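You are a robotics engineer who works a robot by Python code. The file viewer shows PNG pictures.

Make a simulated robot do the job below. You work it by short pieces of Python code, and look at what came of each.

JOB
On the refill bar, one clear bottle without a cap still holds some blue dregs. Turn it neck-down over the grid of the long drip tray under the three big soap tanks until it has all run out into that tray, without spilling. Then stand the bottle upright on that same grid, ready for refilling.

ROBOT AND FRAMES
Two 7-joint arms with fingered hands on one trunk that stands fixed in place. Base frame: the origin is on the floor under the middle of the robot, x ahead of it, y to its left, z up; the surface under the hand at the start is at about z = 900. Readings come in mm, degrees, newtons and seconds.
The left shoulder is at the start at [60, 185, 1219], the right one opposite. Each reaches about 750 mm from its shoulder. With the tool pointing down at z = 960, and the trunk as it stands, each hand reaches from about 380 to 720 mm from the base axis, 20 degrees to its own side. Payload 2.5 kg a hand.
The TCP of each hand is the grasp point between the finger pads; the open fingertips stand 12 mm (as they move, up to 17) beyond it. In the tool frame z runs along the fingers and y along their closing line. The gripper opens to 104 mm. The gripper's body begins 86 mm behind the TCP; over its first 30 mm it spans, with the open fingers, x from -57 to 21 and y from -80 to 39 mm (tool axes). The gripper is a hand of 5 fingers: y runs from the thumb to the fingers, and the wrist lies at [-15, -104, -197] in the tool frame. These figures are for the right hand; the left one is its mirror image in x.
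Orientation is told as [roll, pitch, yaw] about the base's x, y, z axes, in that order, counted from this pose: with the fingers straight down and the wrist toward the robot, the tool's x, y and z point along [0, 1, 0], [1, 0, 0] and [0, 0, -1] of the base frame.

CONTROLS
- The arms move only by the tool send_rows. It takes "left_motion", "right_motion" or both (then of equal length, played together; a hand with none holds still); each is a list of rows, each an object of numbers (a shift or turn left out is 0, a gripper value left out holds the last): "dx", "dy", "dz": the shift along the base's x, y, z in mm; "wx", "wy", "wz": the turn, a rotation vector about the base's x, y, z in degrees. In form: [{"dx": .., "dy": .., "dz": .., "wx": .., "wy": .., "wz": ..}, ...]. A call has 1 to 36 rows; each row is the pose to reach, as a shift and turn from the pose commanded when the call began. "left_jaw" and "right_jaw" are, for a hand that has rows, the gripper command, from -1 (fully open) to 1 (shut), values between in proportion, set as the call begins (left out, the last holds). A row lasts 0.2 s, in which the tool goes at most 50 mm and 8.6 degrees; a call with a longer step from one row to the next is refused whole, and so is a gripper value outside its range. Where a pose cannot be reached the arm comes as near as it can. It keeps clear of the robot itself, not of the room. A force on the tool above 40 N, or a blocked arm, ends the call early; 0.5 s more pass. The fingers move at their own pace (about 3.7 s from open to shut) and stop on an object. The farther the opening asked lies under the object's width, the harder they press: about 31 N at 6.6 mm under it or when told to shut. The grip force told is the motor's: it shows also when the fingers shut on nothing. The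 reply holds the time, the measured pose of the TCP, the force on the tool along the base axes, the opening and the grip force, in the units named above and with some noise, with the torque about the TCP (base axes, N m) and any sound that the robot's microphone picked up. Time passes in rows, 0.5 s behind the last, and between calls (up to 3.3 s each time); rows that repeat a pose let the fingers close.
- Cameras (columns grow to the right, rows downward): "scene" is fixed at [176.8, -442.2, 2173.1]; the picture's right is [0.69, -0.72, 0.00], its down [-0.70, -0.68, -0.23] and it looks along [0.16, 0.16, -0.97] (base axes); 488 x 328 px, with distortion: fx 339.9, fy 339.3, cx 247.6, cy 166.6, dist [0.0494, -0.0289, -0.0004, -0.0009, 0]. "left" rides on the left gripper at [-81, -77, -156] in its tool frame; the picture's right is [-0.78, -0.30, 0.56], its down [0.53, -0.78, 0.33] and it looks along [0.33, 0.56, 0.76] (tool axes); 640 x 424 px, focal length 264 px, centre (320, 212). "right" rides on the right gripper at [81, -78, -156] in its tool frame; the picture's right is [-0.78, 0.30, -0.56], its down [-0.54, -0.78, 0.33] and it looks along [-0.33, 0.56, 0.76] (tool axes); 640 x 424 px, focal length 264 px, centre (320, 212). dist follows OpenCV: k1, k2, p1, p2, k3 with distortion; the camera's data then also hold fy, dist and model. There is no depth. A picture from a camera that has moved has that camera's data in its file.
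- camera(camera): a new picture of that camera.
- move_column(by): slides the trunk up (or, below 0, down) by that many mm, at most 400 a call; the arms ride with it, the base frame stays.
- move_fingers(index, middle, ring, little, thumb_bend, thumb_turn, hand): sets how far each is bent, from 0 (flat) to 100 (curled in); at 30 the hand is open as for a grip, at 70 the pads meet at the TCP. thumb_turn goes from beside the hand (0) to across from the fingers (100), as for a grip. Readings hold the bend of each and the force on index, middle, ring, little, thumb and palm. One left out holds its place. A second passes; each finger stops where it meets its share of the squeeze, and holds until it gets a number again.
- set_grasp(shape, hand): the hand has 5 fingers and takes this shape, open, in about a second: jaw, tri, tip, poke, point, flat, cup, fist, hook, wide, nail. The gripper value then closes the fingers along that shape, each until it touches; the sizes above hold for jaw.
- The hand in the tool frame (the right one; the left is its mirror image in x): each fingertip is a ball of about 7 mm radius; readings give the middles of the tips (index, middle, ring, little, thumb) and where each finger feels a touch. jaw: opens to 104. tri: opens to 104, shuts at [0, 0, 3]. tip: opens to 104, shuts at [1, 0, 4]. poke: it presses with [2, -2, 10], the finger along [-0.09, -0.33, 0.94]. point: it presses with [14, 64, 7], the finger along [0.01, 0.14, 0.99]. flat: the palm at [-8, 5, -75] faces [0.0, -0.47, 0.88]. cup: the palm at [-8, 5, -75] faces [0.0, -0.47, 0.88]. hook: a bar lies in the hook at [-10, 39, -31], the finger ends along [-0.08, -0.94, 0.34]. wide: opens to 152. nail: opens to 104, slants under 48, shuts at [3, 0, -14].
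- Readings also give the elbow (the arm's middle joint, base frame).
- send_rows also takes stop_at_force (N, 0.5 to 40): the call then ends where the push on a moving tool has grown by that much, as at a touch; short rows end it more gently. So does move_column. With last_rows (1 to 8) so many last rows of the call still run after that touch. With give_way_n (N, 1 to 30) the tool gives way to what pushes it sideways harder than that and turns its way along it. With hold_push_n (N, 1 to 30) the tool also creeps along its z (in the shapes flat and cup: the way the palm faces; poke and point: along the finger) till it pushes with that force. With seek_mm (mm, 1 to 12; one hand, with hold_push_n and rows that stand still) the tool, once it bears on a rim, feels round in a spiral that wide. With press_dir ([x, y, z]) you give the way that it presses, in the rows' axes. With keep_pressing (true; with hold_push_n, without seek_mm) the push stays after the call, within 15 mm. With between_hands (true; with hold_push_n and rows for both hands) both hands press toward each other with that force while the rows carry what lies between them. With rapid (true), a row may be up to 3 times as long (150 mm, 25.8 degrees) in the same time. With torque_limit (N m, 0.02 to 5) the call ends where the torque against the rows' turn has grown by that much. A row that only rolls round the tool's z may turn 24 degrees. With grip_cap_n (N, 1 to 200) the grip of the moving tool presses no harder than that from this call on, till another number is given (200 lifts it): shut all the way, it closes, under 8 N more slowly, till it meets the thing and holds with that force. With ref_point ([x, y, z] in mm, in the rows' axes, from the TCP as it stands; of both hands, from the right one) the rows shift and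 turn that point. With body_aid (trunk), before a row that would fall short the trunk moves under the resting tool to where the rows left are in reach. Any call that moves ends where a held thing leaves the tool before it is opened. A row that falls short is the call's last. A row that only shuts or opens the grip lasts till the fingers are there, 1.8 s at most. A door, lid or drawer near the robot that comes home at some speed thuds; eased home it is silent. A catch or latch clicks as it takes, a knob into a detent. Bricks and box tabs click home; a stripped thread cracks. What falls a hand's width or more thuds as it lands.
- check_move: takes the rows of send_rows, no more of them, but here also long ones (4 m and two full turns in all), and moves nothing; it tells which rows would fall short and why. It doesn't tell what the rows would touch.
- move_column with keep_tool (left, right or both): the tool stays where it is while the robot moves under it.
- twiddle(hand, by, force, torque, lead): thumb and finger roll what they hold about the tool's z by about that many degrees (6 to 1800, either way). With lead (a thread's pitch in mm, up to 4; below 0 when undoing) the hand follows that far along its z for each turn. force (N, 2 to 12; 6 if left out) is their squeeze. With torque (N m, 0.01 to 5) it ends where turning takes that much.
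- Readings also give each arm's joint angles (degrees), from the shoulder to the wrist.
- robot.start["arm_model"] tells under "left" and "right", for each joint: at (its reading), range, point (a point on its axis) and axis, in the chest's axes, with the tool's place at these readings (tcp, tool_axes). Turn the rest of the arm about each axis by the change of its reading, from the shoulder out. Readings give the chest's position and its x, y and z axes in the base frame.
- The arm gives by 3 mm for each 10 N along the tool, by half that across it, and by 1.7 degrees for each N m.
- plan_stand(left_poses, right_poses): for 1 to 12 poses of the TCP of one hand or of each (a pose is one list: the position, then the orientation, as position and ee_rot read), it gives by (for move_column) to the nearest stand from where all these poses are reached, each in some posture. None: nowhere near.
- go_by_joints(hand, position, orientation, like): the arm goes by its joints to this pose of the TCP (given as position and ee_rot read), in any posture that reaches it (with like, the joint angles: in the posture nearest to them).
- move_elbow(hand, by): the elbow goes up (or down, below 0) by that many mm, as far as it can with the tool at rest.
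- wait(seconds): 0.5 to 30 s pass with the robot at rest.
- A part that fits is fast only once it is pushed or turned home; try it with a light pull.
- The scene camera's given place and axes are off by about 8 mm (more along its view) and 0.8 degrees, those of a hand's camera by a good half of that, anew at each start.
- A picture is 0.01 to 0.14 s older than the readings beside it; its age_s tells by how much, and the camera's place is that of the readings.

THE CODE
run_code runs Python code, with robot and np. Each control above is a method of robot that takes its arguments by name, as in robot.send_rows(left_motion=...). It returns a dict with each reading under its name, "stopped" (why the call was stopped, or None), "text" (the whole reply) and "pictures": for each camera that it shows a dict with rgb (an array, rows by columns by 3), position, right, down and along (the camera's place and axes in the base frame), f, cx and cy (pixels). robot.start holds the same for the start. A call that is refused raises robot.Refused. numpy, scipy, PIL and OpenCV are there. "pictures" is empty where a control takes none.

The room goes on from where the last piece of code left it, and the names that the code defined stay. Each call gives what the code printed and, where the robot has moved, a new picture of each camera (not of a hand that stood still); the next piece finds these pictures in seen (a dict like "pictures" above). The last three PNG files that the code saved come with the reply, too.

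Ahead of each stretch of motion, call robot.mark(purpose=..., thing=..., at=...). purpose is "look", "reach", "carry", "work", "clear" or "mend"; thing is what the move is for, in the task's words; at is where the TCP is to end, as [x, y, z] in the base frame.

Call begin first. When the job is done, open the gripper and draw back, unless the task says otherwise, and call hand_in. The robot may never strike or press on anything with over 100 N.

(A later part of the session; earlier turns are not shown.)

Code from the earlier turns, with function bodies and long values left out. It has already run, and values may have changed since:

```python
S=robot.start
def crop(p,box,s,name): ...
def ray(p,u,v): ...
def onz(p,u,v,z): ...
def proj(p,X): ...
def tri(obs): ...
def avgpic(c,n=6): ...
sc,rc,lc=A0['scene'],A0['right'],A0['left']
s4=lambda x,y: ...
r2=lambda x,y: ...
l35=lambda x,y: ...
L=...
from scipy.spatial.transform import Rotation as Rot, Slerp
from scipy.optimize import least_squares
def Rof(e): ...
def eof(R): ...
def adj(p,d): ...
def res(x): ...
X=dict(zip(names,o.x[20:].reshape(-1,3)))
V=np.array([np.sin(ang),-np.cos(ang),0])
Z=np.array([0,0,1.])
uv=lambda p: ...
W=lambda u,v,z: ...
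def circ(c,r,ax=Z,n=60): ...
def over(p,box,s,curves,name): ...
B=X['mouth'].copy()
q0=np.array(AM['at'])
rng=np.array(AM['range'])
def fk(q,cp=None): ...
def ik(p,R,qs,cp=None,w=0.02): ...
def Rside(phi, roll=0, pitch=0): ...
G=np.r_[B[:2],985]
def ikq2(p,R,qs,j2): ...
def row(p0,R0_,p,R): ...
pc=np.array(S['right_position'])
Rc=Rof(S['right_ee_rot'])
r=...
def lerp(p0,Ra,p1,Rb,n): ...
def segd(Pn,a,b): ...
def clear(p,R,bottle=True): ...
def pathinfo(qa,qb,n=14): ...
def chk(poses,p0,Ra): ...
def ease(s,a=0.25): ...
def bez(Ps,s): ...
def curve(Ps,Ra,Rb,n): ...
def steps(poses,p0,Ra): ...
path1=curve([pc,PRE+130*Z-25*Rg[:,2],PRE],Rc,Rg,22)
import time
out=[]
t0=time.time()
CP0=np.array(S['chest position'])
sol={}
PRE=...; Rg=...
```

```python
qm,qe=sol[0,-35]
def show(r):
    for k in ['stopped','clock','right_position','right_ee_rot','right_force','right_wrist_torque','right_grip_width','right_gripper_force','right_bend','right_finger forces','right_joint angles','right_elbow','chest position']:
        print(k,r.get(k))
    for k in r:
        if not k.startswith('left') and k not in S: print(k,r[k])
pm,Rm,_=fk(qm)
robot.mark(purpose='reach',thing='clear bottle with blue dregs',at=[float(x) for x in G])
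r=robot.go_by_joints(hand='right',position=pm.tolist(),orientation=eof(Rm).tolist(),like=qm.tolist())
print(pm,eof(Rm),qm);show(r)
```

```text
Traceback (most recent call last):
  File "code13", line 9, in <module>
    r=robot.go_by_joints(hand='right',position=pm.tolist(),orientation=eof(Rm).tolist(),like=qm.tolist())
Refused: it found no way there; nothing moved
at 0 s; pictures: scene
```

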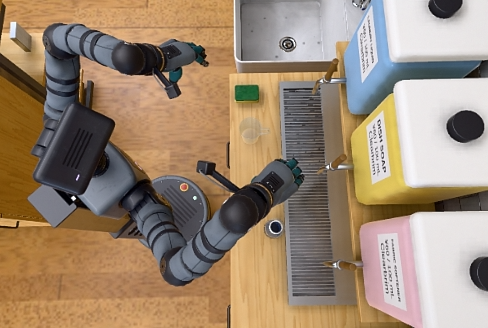

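```python
def selfd(q):
    p,R,pts=fk(q); c=(p+R@[81,-78,-156])[None]
    return c[0],segd(c,pts[3],pts[5])[0],segd(c,pts[1],pts[3])[0],np.linalg.norm(c[0,:2]-[20,0])
for s in np.linspace(0,1,7): print(selfd(q0+(qm-q0)*s))
print(pm,eof(Rm))
print(robot.plan_stand(right_poses=[pm.tolist()+eof(Rm).tolist()])['text'])
r=robot.check_move(right_motion=[row(pc,Rc,pm,Rm)]);print(r['text'])
print(pm+np.array(S['right_fingertips'])@Rm.T)
```

```text
(array([ 229. , -299.5, 1579.5]), np.float64(104.30681672216369), np.float64(251.29731034519818), np.float64(365.20187146304))
(array([ 253.5, -325.2, 1529.7]), np.float64(107.5042855791792), np.float64(270.19784848848155), np.float64(400.3109196991114))
(array([ 255.4, -341.1, 1486.2]), np.float64(107.80021422354395), np.float64(285.4203858907104), np.float64(414.4761278368773))
(array([ 237.8, -354.6, 1448.8]), np.float64(107.80444274502854), np.float64(288.9269042287832), np.float64(416.12196275760977))
(array([ 204.6, -366.1, 1413.4]), np.float64(107.80824503446895), np.float64(279.7258082231595), np.float64(410.0369470176935))
(array([ 160.9, -370.3, 1377.6]), np.float64(107.81154827947884), np.float64(256.99809320084995), np.float64(396.1634726730007))
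(array([ 113.6, -359.1, 1343. ]), np.float64(107.81426012143147), np.float64(220.15009675503254), np.float64(371.13038601212156))
[ 298.9 -391.2 1302.5] [ 80.7 -35.4 -58.4]
by: 0.0
every row is in reach
right fingertips at the last pose, as now bent (base frame): [[324.0, -427.0, 1341.0], [328.0, -437.0, 1328.0], [327.0, -448.0, 1315.0], [312.0, -464.0, 1304.0], [274.0, -349.0, 1269.0]]
[[ 325.5 -426.6 1340.4]
 [ 329.5 -436.6 1327. ]
 [ 328.7 -447.5 1314.2]
 [ 313.3 -463.3 1302.6]
 [ 275.4 -349.1 1267.9]]
at 0 s; pictures: scene
```

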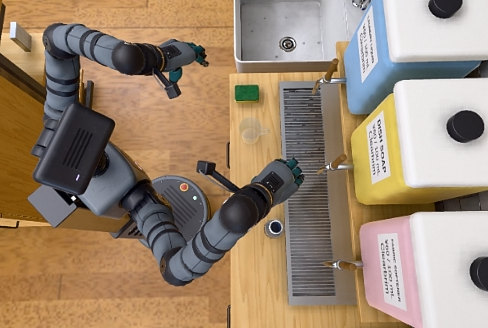

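```python
sol2={}
for phi,seed in [(-25,[-55,10,50,112,20,22,120]),(-35,[-55,8,45,122,60,20,75])]:
  for j4m in [112,124]:
    Rg=Rside(phi);PRE=G-80*Rg[:,2]+25*Z
    def f(x):
        qm,qe=x[:7],x[7:]; r=[]
        for a,b in [(q0,qm),(qm,qe)]:
            F,C=pathinfo(a,b,9)
            r+=list(2*np.maximum(0,85-C['tap']))+list(2*np.maximum(0,40-C['bottle']))+list(2*np.maximum(0,40-C['top']))
            r+=list(np.diff([x[0] for x in F],axis=0).ravel()*0.15)+list((b-a)*0.03)
            r+=[.6*np.degrees(Rot.from_matrix(y[1]@x[1].T).magnitude()) for x,y in zip(F,F[1:])]
        r+=list((F[-1][0]-PRE)*[.5,.5,.4])+list(np.degrees(Rot.from_matrix(F[-1][1]@Rg.T).as_rotvec())*1.5)+[3*max(0,22-qe[5]),3*max(0,-56-qe[0]),3*max(0,8-qe[1]),5*max(0,qm[3]-j4m),5*max(0,qm[1]-60)]
        return np.array(r)
    o=least_squares(f,np.r_[[-8,35,80,110,100,-65,50],seed].astype(float),bounds=(np.tile(rng[:,0]+8,2),np.tile(rng[:,1]-8,2)),max_nfev=40); qm,qe=o.x[:7],o.x[7:]
    print(phi,j4m,'qm',qm,'qe',qe,round(o.cost)); sol2[phi,j4m]=(qm,qe)
    for a,b in [(q0,qm),(qm,qe)]:
        F,C=pathinfo(a,b,6)
        for i,x in enumerate(F): print('  ',uv(x[0]),eof(x[1]),{k:int(C[k][i]) for k in C},x[2][3],x[2][5])
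```

```text
-25 112 qm [-20.2  19.  100.6 112.3 100.  -91.5  12.3] qe [-57.9   7.1  52.7 111.6   3.   21.7 131.5] 993
   [ -50.6  486.5 1423.7] [-0.  -0.1  0. ] {'tap': 157, 'tank': 162, 'top': 506, 'bottle': 364} [  47.6 -367.  1419.2] [ 202.5 -395.5 1620.8]
   [ -36.1  510.6 1350.9] [13.4 -4.   9.3] {'tap': 102, 'tank': 134, 'top': 431, 'bottle': 284} [  68.9 -429.7 1334.7] [ 228.4 -466.  1531.4]
   [ -41.2  519.5 1291.6] [ 26.4 -13.5   9.4] {'tap': 85, 'tank': 123, 'top': 362, 'bottle': 215} [  71.3 -455.4 1230.5] [ 214.2 -520.  1432.6]
   [ -70.5  521.  1235.7] [ 40.3 -22.4  -2.1] {'tap': 104, 'tank': 119, 'top': 298, 'bottle': 151} [  52.  -438.9 1125.1] [ 162.2 -552.3 1326.2]
   [-121.7  509.  1172.2] [ 54.5 -24.3 -23.5] {'tap': 84, 'tank': 136, 'top': 233, 'bottle': 99} [  14.9 -381.6 1038.3] [  79.2 -547.1 1222.6]
   [-185.6  468.2 1100.6] [ 62.5 -17.  -48.2] {'tap': 117, 'tank': 194, 'top': 169, 'bottle': 58} [ -29.2 -291.6  986.6] [ -18.7 -492.6 1144.5]
   [-185.6  468.2 1100.6] [ 62.5 -17.  -48.2] {'tap': 117, 'tank': 194, 'top': 169, 'bottle': 58} [ -29.2 -291.6  986.6] [ -18.7 -492.6 1144.5]
   [-234.   536.5 1058.4] [ 66.4   0.6 -75.2] {'tap': 81, 'tank': 136, 'top': 112, 'bottle': 50} [ -57.9 -281.5  995.1] [   5.4 -492.8 1124.6]
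   [-289.1  569.  1028.1] [ 67.9   4.2 -96.9] {'tap': 126, 'tank': 117, 'top': 78, 'bottle': 69} [ -85.8 -270.6 1007.5] [  21.3 -485.5 1095.8]
   [-312.3  573.2 1025.6] [  75.    -0.2 -106.7] {'tap': 138, 'tank': 121, 'top': 76, 'bottle': 87} [-112.3 -259.1 1023.7] [  26.8 -470.4 1061.7]
   [-279.   554.6 1031. ] [  84.6   -4.4 -101.7] {'tap': 123, 'tank': 137, 'top': 71, 'bottle': 56} [-136.8 -246.9 1043.6] [  20.8 -447.7 1026.5]
   [-200.8  501.6 1017.2] [ 91.2  -2.3 -83.2] {'tap': 133, 'tank': 176, 'top': 39, 'bottle': 40} [-158.8 -234.1 1067.2] [   3.6 -417.7  994.1]
-25 124 qm [-22.2  12.8 104.4 122.7 101.1 -84.3  13.8] qe [-57.8   6.9  52.9 111.5   1.6  21.9 133. ] 958
   [ -50.6  486.5 1423.7] [-0.  -0.1  0. ] {'tap': 157, 'tank': 162, 'top': 506, 'bottle': 364} [  47.6 -367.  1419.2] [ 202.5 -395.5 1620.8]
   [ -28.5  508.8 1347.5] [13.6 -5.1 10.5] {'tap': 99, 'tank': 137, 'top': 427, 'bottle': 281} [  69.8 -432.1 1329.5] [ 231.  -462.8 1525.7]
   [ -30.1  513.1 1291.2] [ 26.4 -16.7  10.5] {'tap': 85, 'tank': 130, 'top': 359, 'bottle': 214} [  70.3 -455.6 1218.9] [ 212.5 -511.5 1424. ]
   [ -61.   511.1 1241.6] [ 40.7 -27.4  -3.2] {'tap': 108, 'tank': 131, 'top': 299, 'bottle': 157} [  46.5 -432.3 1109.5] [ 152.6 -536.3 1317.7]
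   [-116.6  496.3 1185.2] [ 55.4 -29.8 -28.1] {'tap': 103, 'tank': 153, 'top': 241, 'bottle': 111} [   4.3 -364.7 1024.2] [  63.3 -518.8 1219.7]
   [-183.1  452.9 1121.9] [ 61.6 -22.7 -54.9] {'tap': 135, 'tank': 212, 'top': 184, 'bottle': 83} [ -42.4 -263.6  981. ] [ -31.5 -449.8 1156.1]
   [-183.1  452.9 1121.9] [ 61.6 -22.7 -54.9] {'tap': 135, 'tank': 212, 'top': 184, 'bottle': 83} [ -42.4 -263.6  981. ] [ -31.5 -449.8 1156.1]
   [-237.   520.2 1090. ] [ 68.7  -6.  -79.9] {'tap': 82, 'tank': 156, 'top': 149, 'bottle': 67} [ -68.7 -258.8  992.5] [  -6.7 -461.  1136.5]
   [-289.4  554.4 1063.6] [ 72.5  -0.7 -98.9] {'tap': 112, 'tank': 133, 'top': 115, 'bottle': 74} [ -93.8 -253.4 1006.9] [  11.7 -463.7 1107.3]
   [-308.6  562.  1054.9] [  79.4   -2.9 -107.1] {'tap': 131, 'tank': 133, 'top': 105, 'bottle': 86} [-117.4 -247.3 1024.1] [  20.7 -457.5 1071.3]
   [-275.2  548.1 1047.1] [  87.    -5.6 -101.4] {'tap': 115, 'tank': 142, 'top': 77, 'bottle': 55} [-139.2 -240.6 1044.2] [  18.  -442.1 1032.2]
   [-200.7  500.8 1017.1] [ 91.1  -2.1 -82.9] {'tap': 134, 'tank': 176, 'top': 39, 'bottle': 41} [-158.8 -233.3 1066.9] [   2.7 -417.9  994.4]
-35 112 qm [-38.6  60.  106.4 112.1 105.7 -78.1  34.4] qe [-58.    4.7  44.9 135.8 114.1  20.4  16.3] 1270
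   [ -50.6  486.5 1423.7] [-0.  -0.1  0. ] {'tap': 157, 'tank': 162, 'top': 506, 'bottle': 364} [  47.6 -367.  1419.2] [ 202.5 -395.5 1620.8]
   [  -3.8  501.1 1372.4] [ 9.4 -2.3  6.9] {'tap': 109, 'tank': 145, 'top': 455, 'bottle': 315} [  76.6 -410.6 1367.9] [ 245.1 -418.1 1560.2]
   [  15.9  503.2 1339.5] [19.6 -8.7  7.7] {'tap': 89, 'tank': 140, 'top': 415, 'bottle': 282} [  85.7 -440.8 1304.1] [ 247.4 -442.6 1502.3]
   [   5.6  504.8 1321.8] [ 30.3 -16.6   0.9] {'tap': 84, 'tank': 137, 'top': 390, 'bottle': 258} [  71.8 -455.  1236.7] [ 215.3 -468.8 1448. ]
   [ -33.1  506.9 1312.1] [ 41.1 -23.1 -13.2] {'tap': 105, 'tank': 137, 'top': 374, 'bottle': 237} [  35.5 -451.2 1175.6] [ 155.4 -485.5 1398.9]
   [ -92.7  501.3 1306.2] [ 49.8 -27.1 -32.3] {'tap': 126, 'tank': 153, 'top': 364, 'bottle': 223} [ -18.1 -428.6 1130.1] [  78.9 -478.4 1361.5]
   [ -92.7  501.3 1306.2] [ 49.8 -27.1 -32.3] {'tap': 126, 'tank': 153, 'top': 364, 'bottle': 223} [ -18.1 -428.6 1130.1] [  78.9 -478.4 1361.5]
   [ -78.7  526.6 1262. ] [ 60.2 -27.1 -39.4] {'tap': 106, 'tank': 129, 'top': 320, 'bottle': 178} [ -50.5 -401.9 1100.3] [ 100.5 -483.3 1290. ]
   [ -76.7  540.3 1216.3] [ 72.2 -25.1 -50.1] {'tap': 94, 'tank': 121, 'top': 258, 'bottle': 136} [ -83.4 -366.6 1078.2] [ 105.8 -472.8 1213.7]
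   [ -89.8  543.2 1171.4] [ 83.6 -20.1 -64.1] {'tap': 85, 'tank': 122, 'top': 187, 'bottle': 80} [-114.3 -323.6 1064.9] [  97.6 -444.3 1142.2]
   [-119.2  533.9 1125.9] [ 91.8 -11.7 -80.2] {'tap': 92, 'tank': 139, 'top': 129, 'bottle': 48} [-140.5 -274.6 1060.6] [  81.6 -399.3 1084. ]
   [-161.8  507.1 1077. ] [ 94.5  -1.  -98.3] {'tap': 112, 'tank': 180, 'top': 89, 'bottle': 36} [-159.8 -221.2 1065. ] [  64.5 -342.6 1044.8]
-35 124 qm [-41.6  59.9 100.2 124.4 101.1 -80.   53.3] qe [-58.    3.4  44.7 129.8  81.2  20.3  49.5] 1209
   [ -50.6  486.5 1423.7] [-0.  -0.1  0. ] {'tap': 157, 'tank': 162, 'top': 506, 'bottle': 364} [  47.6 -367.  1419.2] [ 202.5 -395.5 1620.8]
   [  -1.   499.7 1357.8] [9.6 1.3 4.3] {'tap': 102, 'tank': 144, 'top': 437, 'bottle': 306} [  78.4 -410.8 1367.4] [ 255.4 -410.  1552. ]
   [  24.3  496.1 1310.3] [19.9 -1.4  3.7] {'tap': 84, 'tank': 144, 'top': 389, 'bottle': 268} [  88.1 -441.  1302.7] [ 263.6 -422.8 1487.9]
   [  24.3  489.4 1280.7] [30.5 -5.8 -3.1] {'tap': 87, 'tank': 149, 'top': 359, 'bottle': 243} [  73.2 -455.  1235.2] [ 236.1 -436.3 1431.5]
   [   1.3  484.5 1262.8] [ 40.5  -9.5 -16. ] {'tap': 105, 'tank': 156, 'top': 338, 'bottle': 220} [  34.8 -451.1 1175.3] [ 182.8 -442.  1383.7]
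   [ -38.7  477.4 1251.4] [ 48.1 -11.8 -33.2] {'tap': 135, 'tank': 174, 'top': 324, 'bottle': 184} [ -21.2 -428.6 1132.8] [ 117.2 -427.7 1347.9]
   [ -38.7  477.4 1251.4] [ 48.1 -11.8 -33.2] {'tap': 135, 'tank': 174, 'top': 324, 'bottle': 184} [ -21.2 -428.6 1132.8] [ 117.2 -427.7 1347.9]
   [ -41.8  515.6 1219.3] [ 61.1 -11.7 -42.6] {'tap': 104, 'tank': 142, 'top': 289, 'bottle': 148} [ -55.2 -400.9 1102.9] [ 124.8 -447.1 1278.7]
   [ -60.5  541.5 1181. ] [ 72.8 -10.7 -53.9] {'tap': 104, 'tank': 123, 'top': 243, 'bottle': 98} [ -88.4 -364.3 1080.6] [ 117.9 -450.7 1204.7]
   [ -91.8  549.5 1140.4] [ 83.   -8.9 -66.9] {'tap': 84, 'tank': 119, 'top': 178, 'bottle': 52} [-118.6 -320.  1066.7] [  99.6 -435.7 1133.1]
   [-131.4  536.3 1102.4] [ 91.6  -6.3 -81.3] {'tap': 86, 'tank': 139, 'top': 115, 'bottle': 36} [-143.3 -269.6 1061.4] [  75.2 -402.3 1070.3]
   [-174.2  500.6 1071.5] [ 98.5  -3.3 -97.1] {'tap': 117, 'tank': 185, 'top': 66, 'bottle': 36} [-160.4 -215.2 1064.6] [  50.8 -352.9 1021.5]
at 0 s; pictures: none, as the robot has not moved
```

```python
for phi in [-25,-30,-35,-40]:
    Rg=Rside(phi);PRE=G-80*Rg[:,2]+25*Z
    for bul in [-20,0,20]:
        path1=curve([pc,(pc+PRE)/2+bul*V,PRE],Rc,Rg,22)
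        C=[clear(p,R) for p,R in path1]
        print(phi,bul,{k:int(min(c[k] for c in C)) for k in C[0]},chk(path1+[(G,Rg),(G+40*Z,Rg)]+[(W(-110,668,1030),Rside(-40,a)) for a in [0,60,120,180]],pc,Rc)[:200])
    path1=curve([pc,PRE],Rc,Rg,22)
    print('  probe back',chk(path1+[(PRE-k*Rg[:,2],Rg) for k in [20,40,60,100,150,200]],pc,Rc)[:170])
    print('  probe roll',chk(path1+[(G,Rg),(G+40*Z,Rg)]+[(W(-110,668,1030),Rside(-40,a)) for a in [0,60,120,180,210,240,270,300,330]],pc,Rc)[:170])
```

```text
-25 -20 {'tap': 112, 'tank': 159, 'top': 40, 'bottle': 36} every row is in reach
-25 0 {'tap': 103, 'tank': 158, 'top': 40, 'bottle': 37} every row is in reach
-25 20 {'tap': 95, 'tank': 152, 'top': 40, 'bottle': 38} every row is in reach
  probe back every row is in reach
  probe roll every row is in reach
-30 -20 {'tap': 120, 'tank': 159, 'top': 40, 'bottle': 37} every row is in reach
-30 0 {'tap': 111, 'tank': 158, 'top': 40, 'bottle': 37} every row is in reach
-30 20 {'tap': 102, 'tank': 154, 'top': 40, 'bottle': 37} every row is in reach
  probe back every row is in reach
  probe roll every row is in reach
-35 -20 {'tap': 128, 'tank': 159, 'top': 40, 'bottle': 37} every row is in reach
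-35 0 {'tap': 119, 'tank': 159, 'top': 40, 'bottle': 37} every row is in reach
-35 20 {'tap': 109, 'tank': 155, 'top': 40, 'bottle': 37} every row is in reach
  probe back every row is in reach
  probe roll every row is in reach
-40 -20 {'tap': 134, 'tank': 159, 'top': 40, 'bottle': 38} every row is in reach
-40 0 {'tap': 125, 'tank': 159, 'top': 40, 'bottle': 37} every row is in reach
-40 20 {'tap': 116, 'tank': 157, 'top': 40, 'bottle': 37} every row is in reach
  probe back every row is in reach
  probe roll every row is in reach
at 0 s; pictures: scene
```

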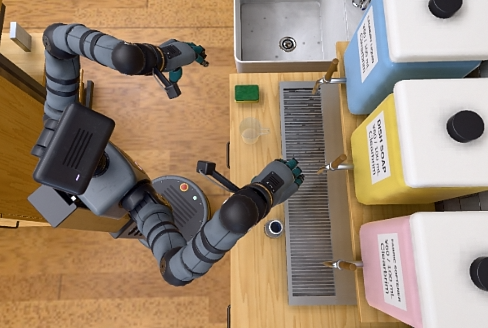

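```python
Rg=Rside(-35);PRE=G-80*Rg[:,2]+25*Z
cmd=[pc.copy(),Rc.copy()]
def go(poses,**kw):
    r=robot.send_rows(right_motion=[row(cmd[0],cmd[1],p,R) for p,R in poses],**kw)
    if r['stopped'] is None: cmd[0],cmd[1]=poses[-1][0].copy(),poses[-1][1].copy()
    else: cmd[0],cmd[1]=np.array(r['right_position']),Rof(r['right_ee_rot'])
    return r
path1=curve([pc,(pc+PRE)/2+8*V,PRE],Rc,Rg,22)
t=chk(path1,pc,Rc);print(t)
if t=='every row is in reach':
    robot.mark(purpose='reach',thing='clear bottle with blue dregs',at=[float(x) for x in PRE])
    r=go(path1);print(PRE,eof(Rg));show(r)
```

```text
every row is in reach
[ 204.  -470.8 1010. ] [ 90.    0.  -87.8]
stopped None
clock 6.4
right_position [202.1, -470.4, 1009.8]
right_ee_rot [89.6, 0.1, -88.0]
right_force [0.2, 0.3, 0.1]
right_wrist_torque [0.04, -0.01, 0.02]
right_grip_width 103.7
right_gripper_force 0.0
right_bend [30.0, 30.0, 30.0, 30.0, 30.0, 97.0]
right_finger forces [0.0, 0.0, 0.0, 0.0, 0.0, 0.0]
right_joint angles [27.2, -3.3, 128.3, 120.4, 71.9, -99.2, 9.8]
right_elbow [172.7, -184.8, 971.8]
chest position [2.8, -1.4, 1218.4]
right joints allow a turn about the tool's z of [190.0, -180.0]
at 6 s; pictures: scene, right
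```

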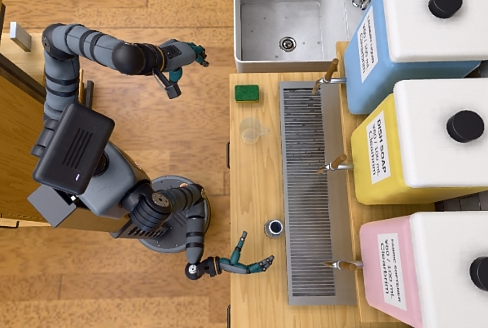

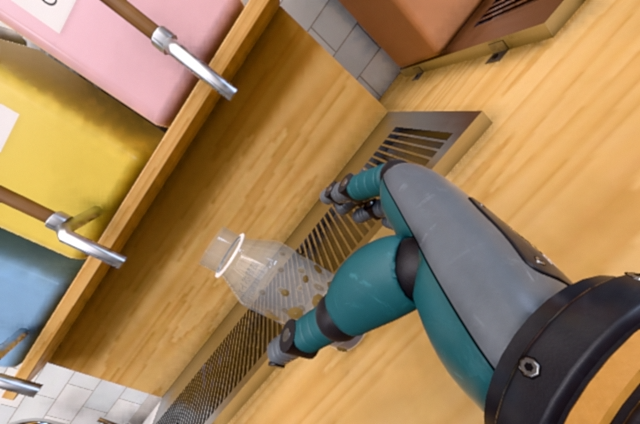

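```python
A1={c:avgpic(c,4) for c in ['scene','right']}
r1=A1['right'];print({k:v for k,v in r1.items() if k!='rgb'})
cs=[circ(np.r_[B[:2],z],r) for z,r in [(900,33),(1010,33),(B[2],23)]]
over(r1,(185,205,385,375),6,cs,'a.png')
crop(r1,(185,205,385,375),6,'b.png')
crop(r1,(340,80,520,200),6,'c.png')
for k in X: print(k,proj(r1,X[k]))
```

```text
{'position': array([  46.5, -400.2, 1092.7]), 'right': array([-0.6, -0.3, -0.8]), 'down': array([ 0.3,  0.8, -0.5]), 'along': array([ 0.8, -0.5, -0.3]), 'f': 264.4, 'cx': 320.0, 'cy': 212.0, 'age_s': 0.102}
counter corner [[-21.2 905.4]]
tray corner FL [[111.3 552.6]]
grid FL [[124.7 529. ]]
grid BL [[160.3 428.7]]
grid FR [[460.  138.4]]
grid BR [[402.3 129.4]]
tray BL [[165.7 403.5]]
shelf corner [[  6.8 403.7]]
spout blue [[ 43.8 398.3]]
spout yellow [[130.  267.8]]
spout pink [[240.9  99. ]]
lever blue [[-107.8  339.4]]
lever pink [[ 70. -35.]]
valve pink [[167.3  44.2]]
mouth [[238.1 261. ]]
at 6 s; pictures: a.png, b.png, c.png
```

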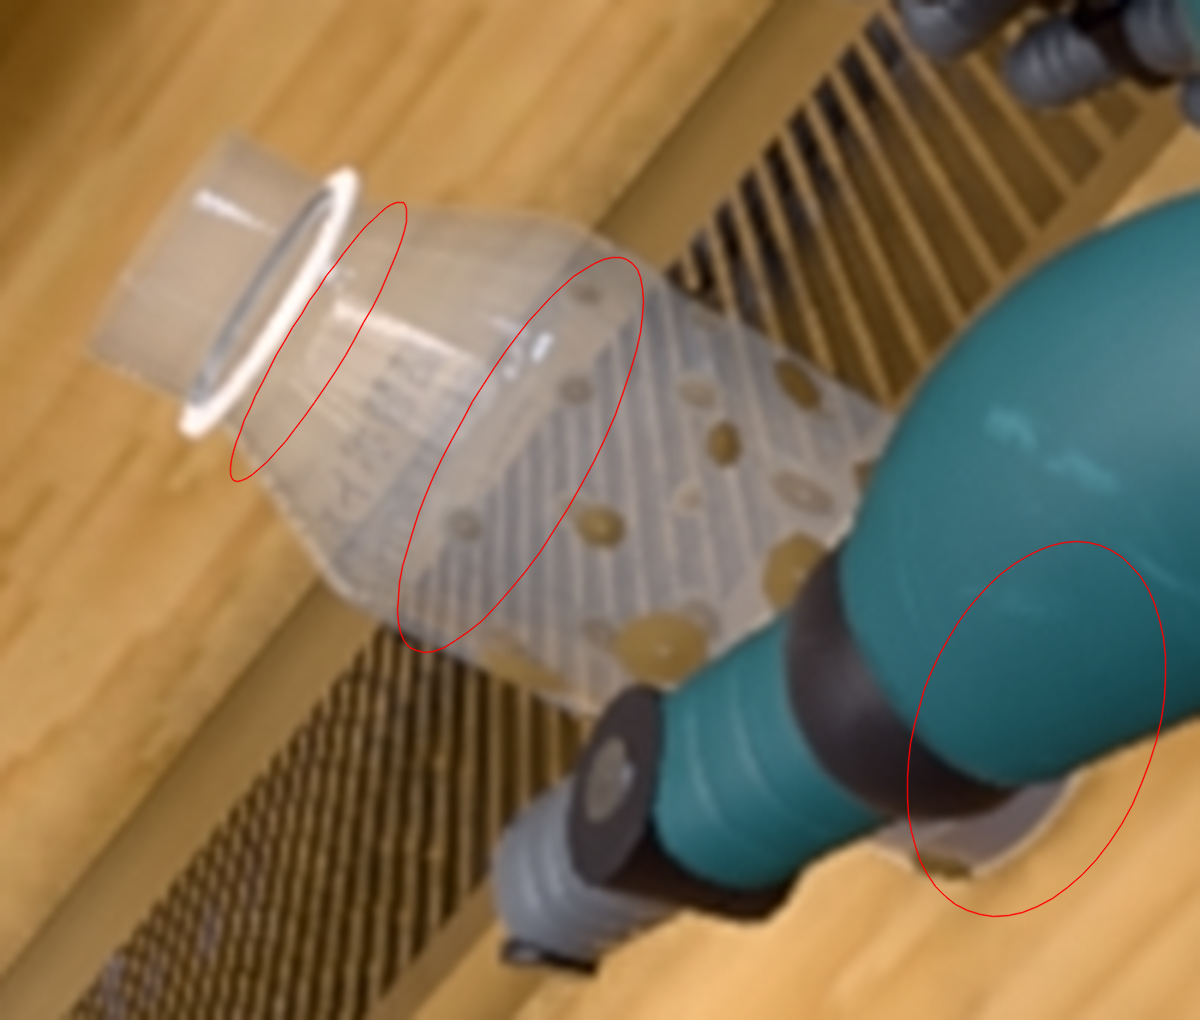

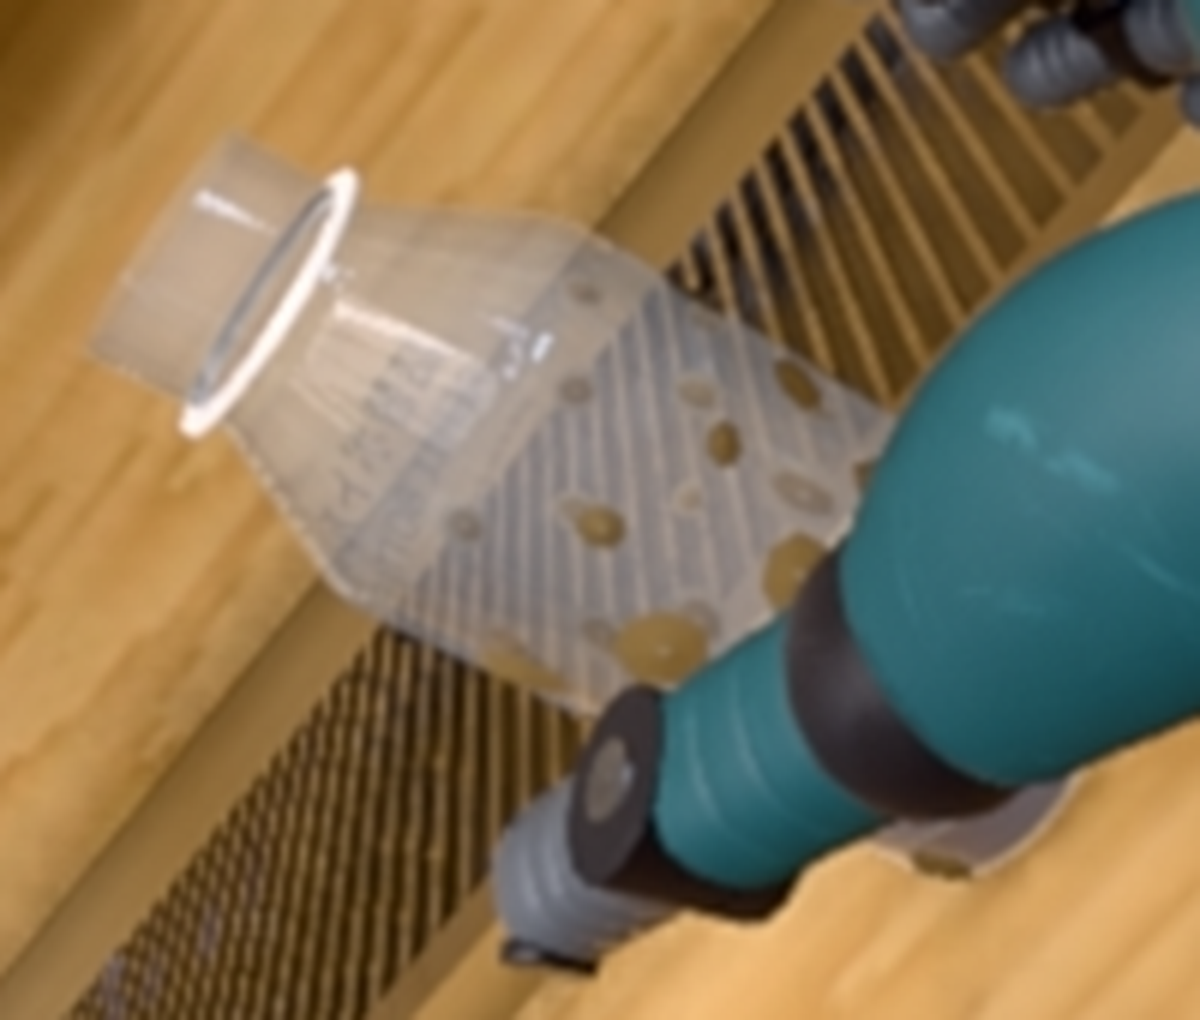

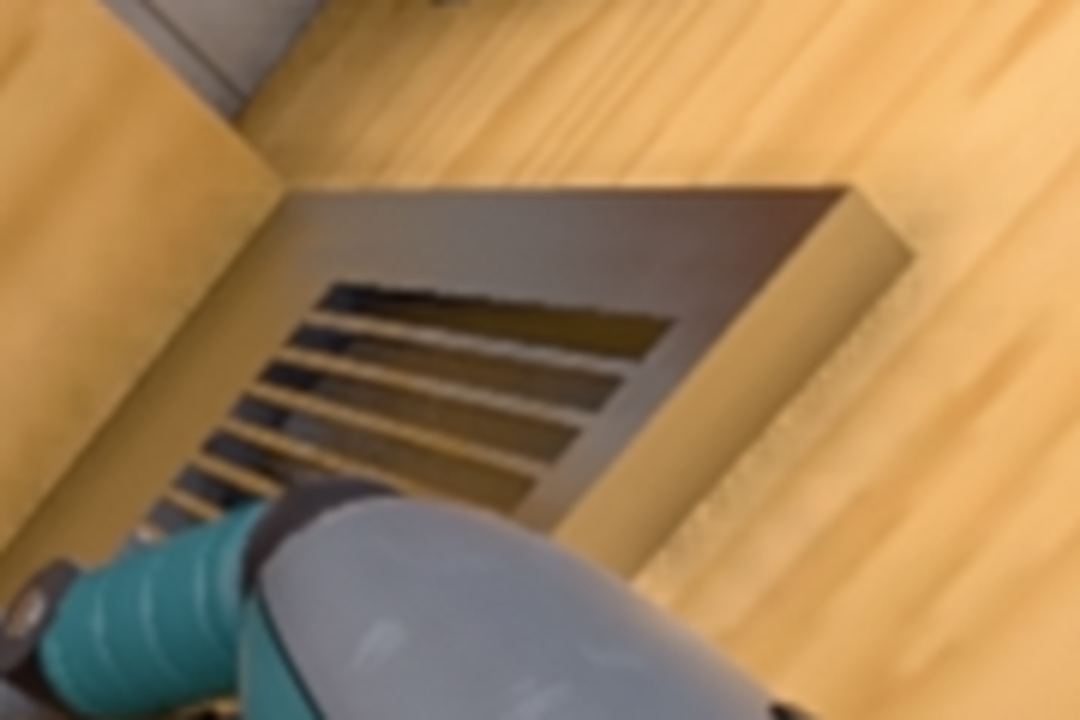

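```python
def adjc(p,d):
    Cm=np.c_[p['right'],p['down'],p['along']]
    return adj(p,np.r_[Cm@d[:3],Cm@d[3:6]])
c6=lambda x,y:(r1,340+x/6,80+y/6); b6=lambda x,y:(r1,185+x/6,205+y/6)
L2={k:list(v) for k,v in L.items()}
L2['grid FR'].append(c6(677,318));L2['grid BR'].append(c6(335,282));L2['mouth'].append(b6(269,302))
L2['tray FR']=[c6(850,186),s4(356,1100)]
L2['spout pink'].append((r1,233,94));L2['spout yellow'].append((r1,123,262));L2['spout blue'].append((r1,38,391))
names=list(L2);CL=[sc,rc,lc,r1];ci={id(c):i for i,c in enumerate(CL)};mi=[0,1,2,1]
def res(x):
    C=[adjc(c,x[6*m:6*m+6]) for m,c in zip(mi,CL)]
    X=dict(zip(names,x[20:].reshape(-1,3))); zc,zt=x[18:20]
    r=list(x[:18]/np.array([6,6,10,.5,.5,.5]+[3,3,3,.3,.3,.3]*2))
    for k in names:
        for p,u,v in L2[k]: r+=list((proj(C[ci[id(p)]],X[k])[0]-[u,v])/(0.6 if ('grid' in k or 'corner' in k or k=='mouth') else 1.5))
    r+=[(zc-900)/10,(X['counter corner'][2]-zc)/.3]
    r+=list((proj(C[3],np.r_[X['tray FR'][:2],zc])[0]-c6(915,255)[1:])/.6)
    r+=[(X[k][2]-zt)/.5 for k in names if 'grid' in k or 'tray' in k]
    r+=[(X['spout blue'][2]-X['spout pink'][2])/1,(X['spout blue'][2]-X['spout yellow'][2])/1,(X['lever blue'][2]-X['lever pink'][2])/1]
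    return np.array(r)
o=least_squares(res,np.r_[np.zeros(18),900,920,np.concatenate([tri(L2[k])[0] for k in names])]); print(o.cost,o.x[:20].round(2).tolist())
X=dict(zip(names,o.x[20:].reshape(-1,3)));dS,dR=o.x[:6],o.x[6:12];zc,zt=o.x[18:20]
d=(X['grid FL']-X['grid FR']+X['grid BL']-X['grid BR']); ang=np.arctan2(d[1],d[0]); print(np.degrees(ang))
U=np.array([np.cos(ang),np.sin(ang),0]);V=np.array([np.sin(ang),-np.cos(ang),0])
for k in names: print(k,X[k].round(1),uv(X[k]))
B=X['mouth'].copy()
cs=[circ(np.r_[B[:2],z],r) for z,r in [(zc,33),(1020,33),(B[2],23),(B[2]+17,18)]]
over(adjc(r1,dR),(185,205,385,375),6,cs,'a.png')
over(adjc(rc,dR),(190,300,265,370),12,cs,'b.png')
tips=np.array(r['right_position'])+np.array(r['right_fingertips'])@Rof(r['right_ee_rot']).T
over(adjc(A1['scene'],dS),(210,200,310,290),10,cs+[circ(t,7) for t in tips],'c.png')
```

```text
24.42395398117353 [0.23, 0.87, 1.91, 0.14, -0.08, 0.06, 1.6, 1.32, -4.92, -0.07, -0.03, -0.14, 3.96, 0.73, 4.14, -0.13, 0.19, 0.27, 905.71, 924.42]
44.85916282542519
counter corner [616.7  85.6 905.7] [497.5 374.3 905.7]
tray corner FL [724.3 -89.2 924.4] [450.5 574.2 924.4]
grid FL [ 714.7 -119.9  924.4] [422.  589.1 924.4]
grid BL [ 818.4 -225.3  924.4] [421.2 737.  924.4]
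grid FR [ 164.3 -669.7  924.3] [-355.9  590.6  924.3]
grid BR [ 266.7 -772.3  924.5] [-355.8  735.6  924.5]
tray BL [ 890.4 -255.5  924.4] [450.9 809.2 924.4]
shelf corner [ 832.9 -202.8 1188.8] [ 447.3  731.2 1188.8]
spout blue [ 678.7 -256.9 1139.5] [ 299.9  660.8 1139.5]
spout yellow [ 488.7 -448.3 1139.7] [  30.2  662.5 1139.7]
spout pink [ 295.7 -635.  1139.4] [-238.3  658.7 1139.4]
lever blue [ 694.  -272.1 1332.6] [ 300.   682.4 1332.6]
lever pink [ 313.2 -653.2 1332.6] [-238.7  684.  1332.6]
valve pink [ 307.1 -643.3 1228.4] [-236.1  672.6 1228.4]
mouth [ 280.9 -465.5 1053.6] [-129.2  528.2 1053.6]
tray FR [ 131.5 -678.8  924.5] [-385.6  573.9  924.5]
at 6 s; pictures: a.png, b.png, c.png
```

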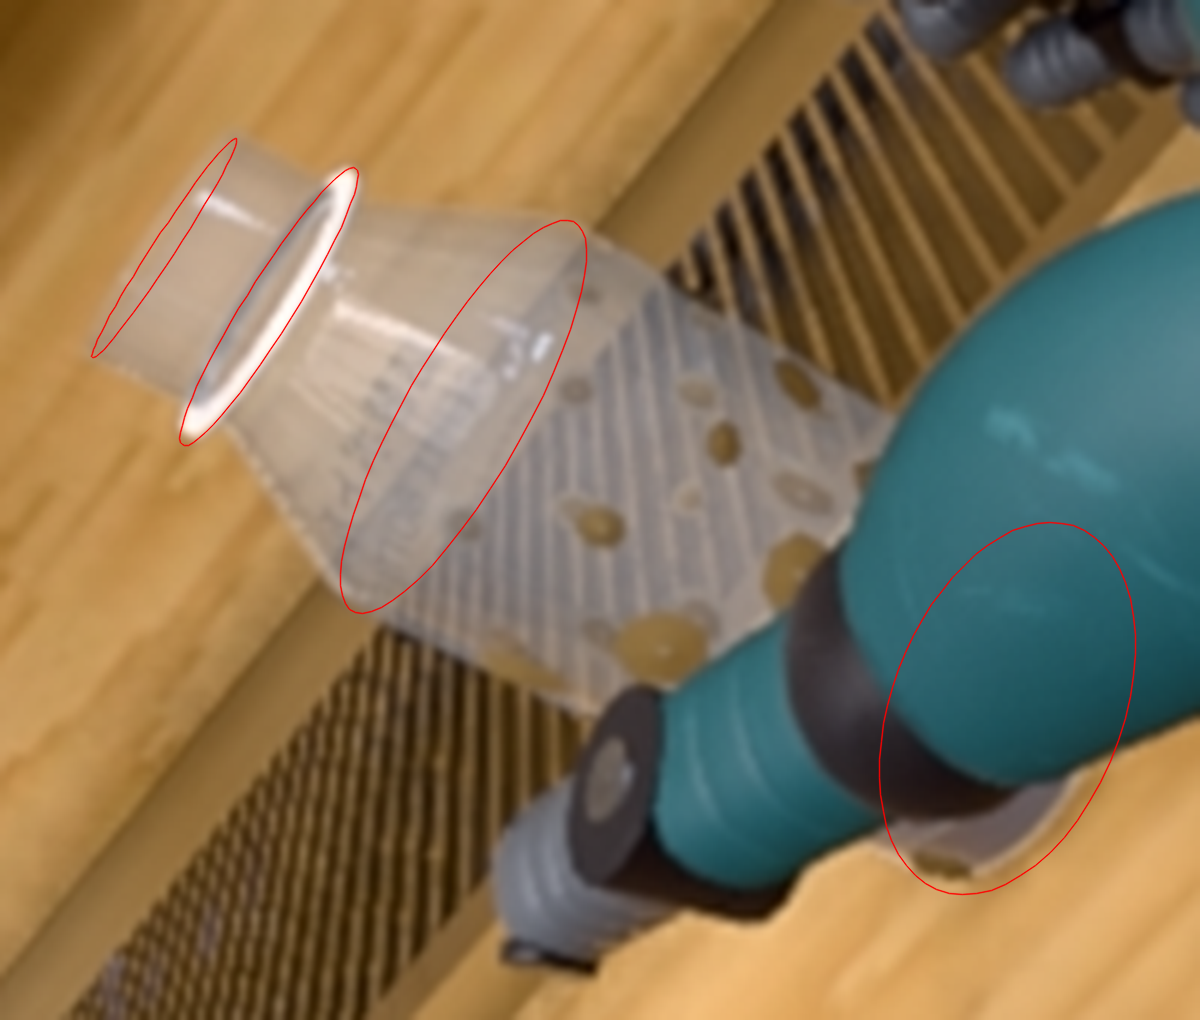

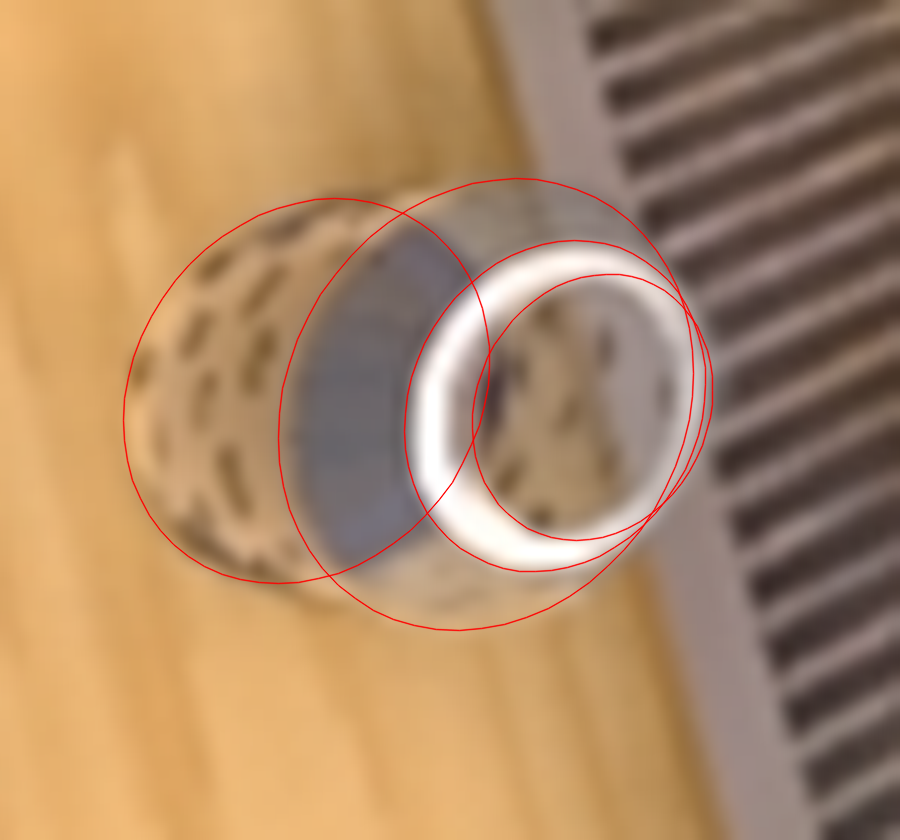

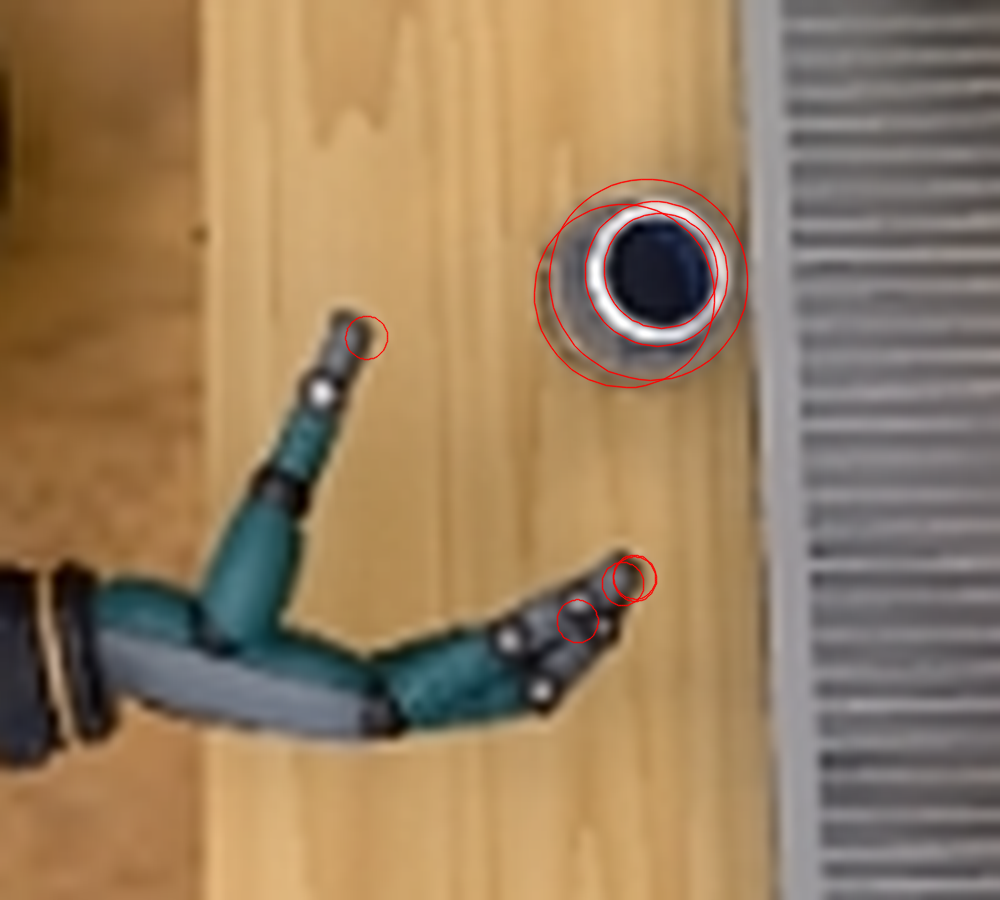

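```python
sph=lambda p,ts:[circ(t,7,t-p['position']) for t in ts]
over(r1,(255,160,405,375),5,sph(r1,tips),'a.png')
over(adjc(r1,dR),(255,160,405,375),5,sph(r1,tips),'b.png')
crop(A1['scene'],(230,220,290,280),16,'c.png')
```

```text
at 6 s; pictures: a.png, b.png, c.png
```

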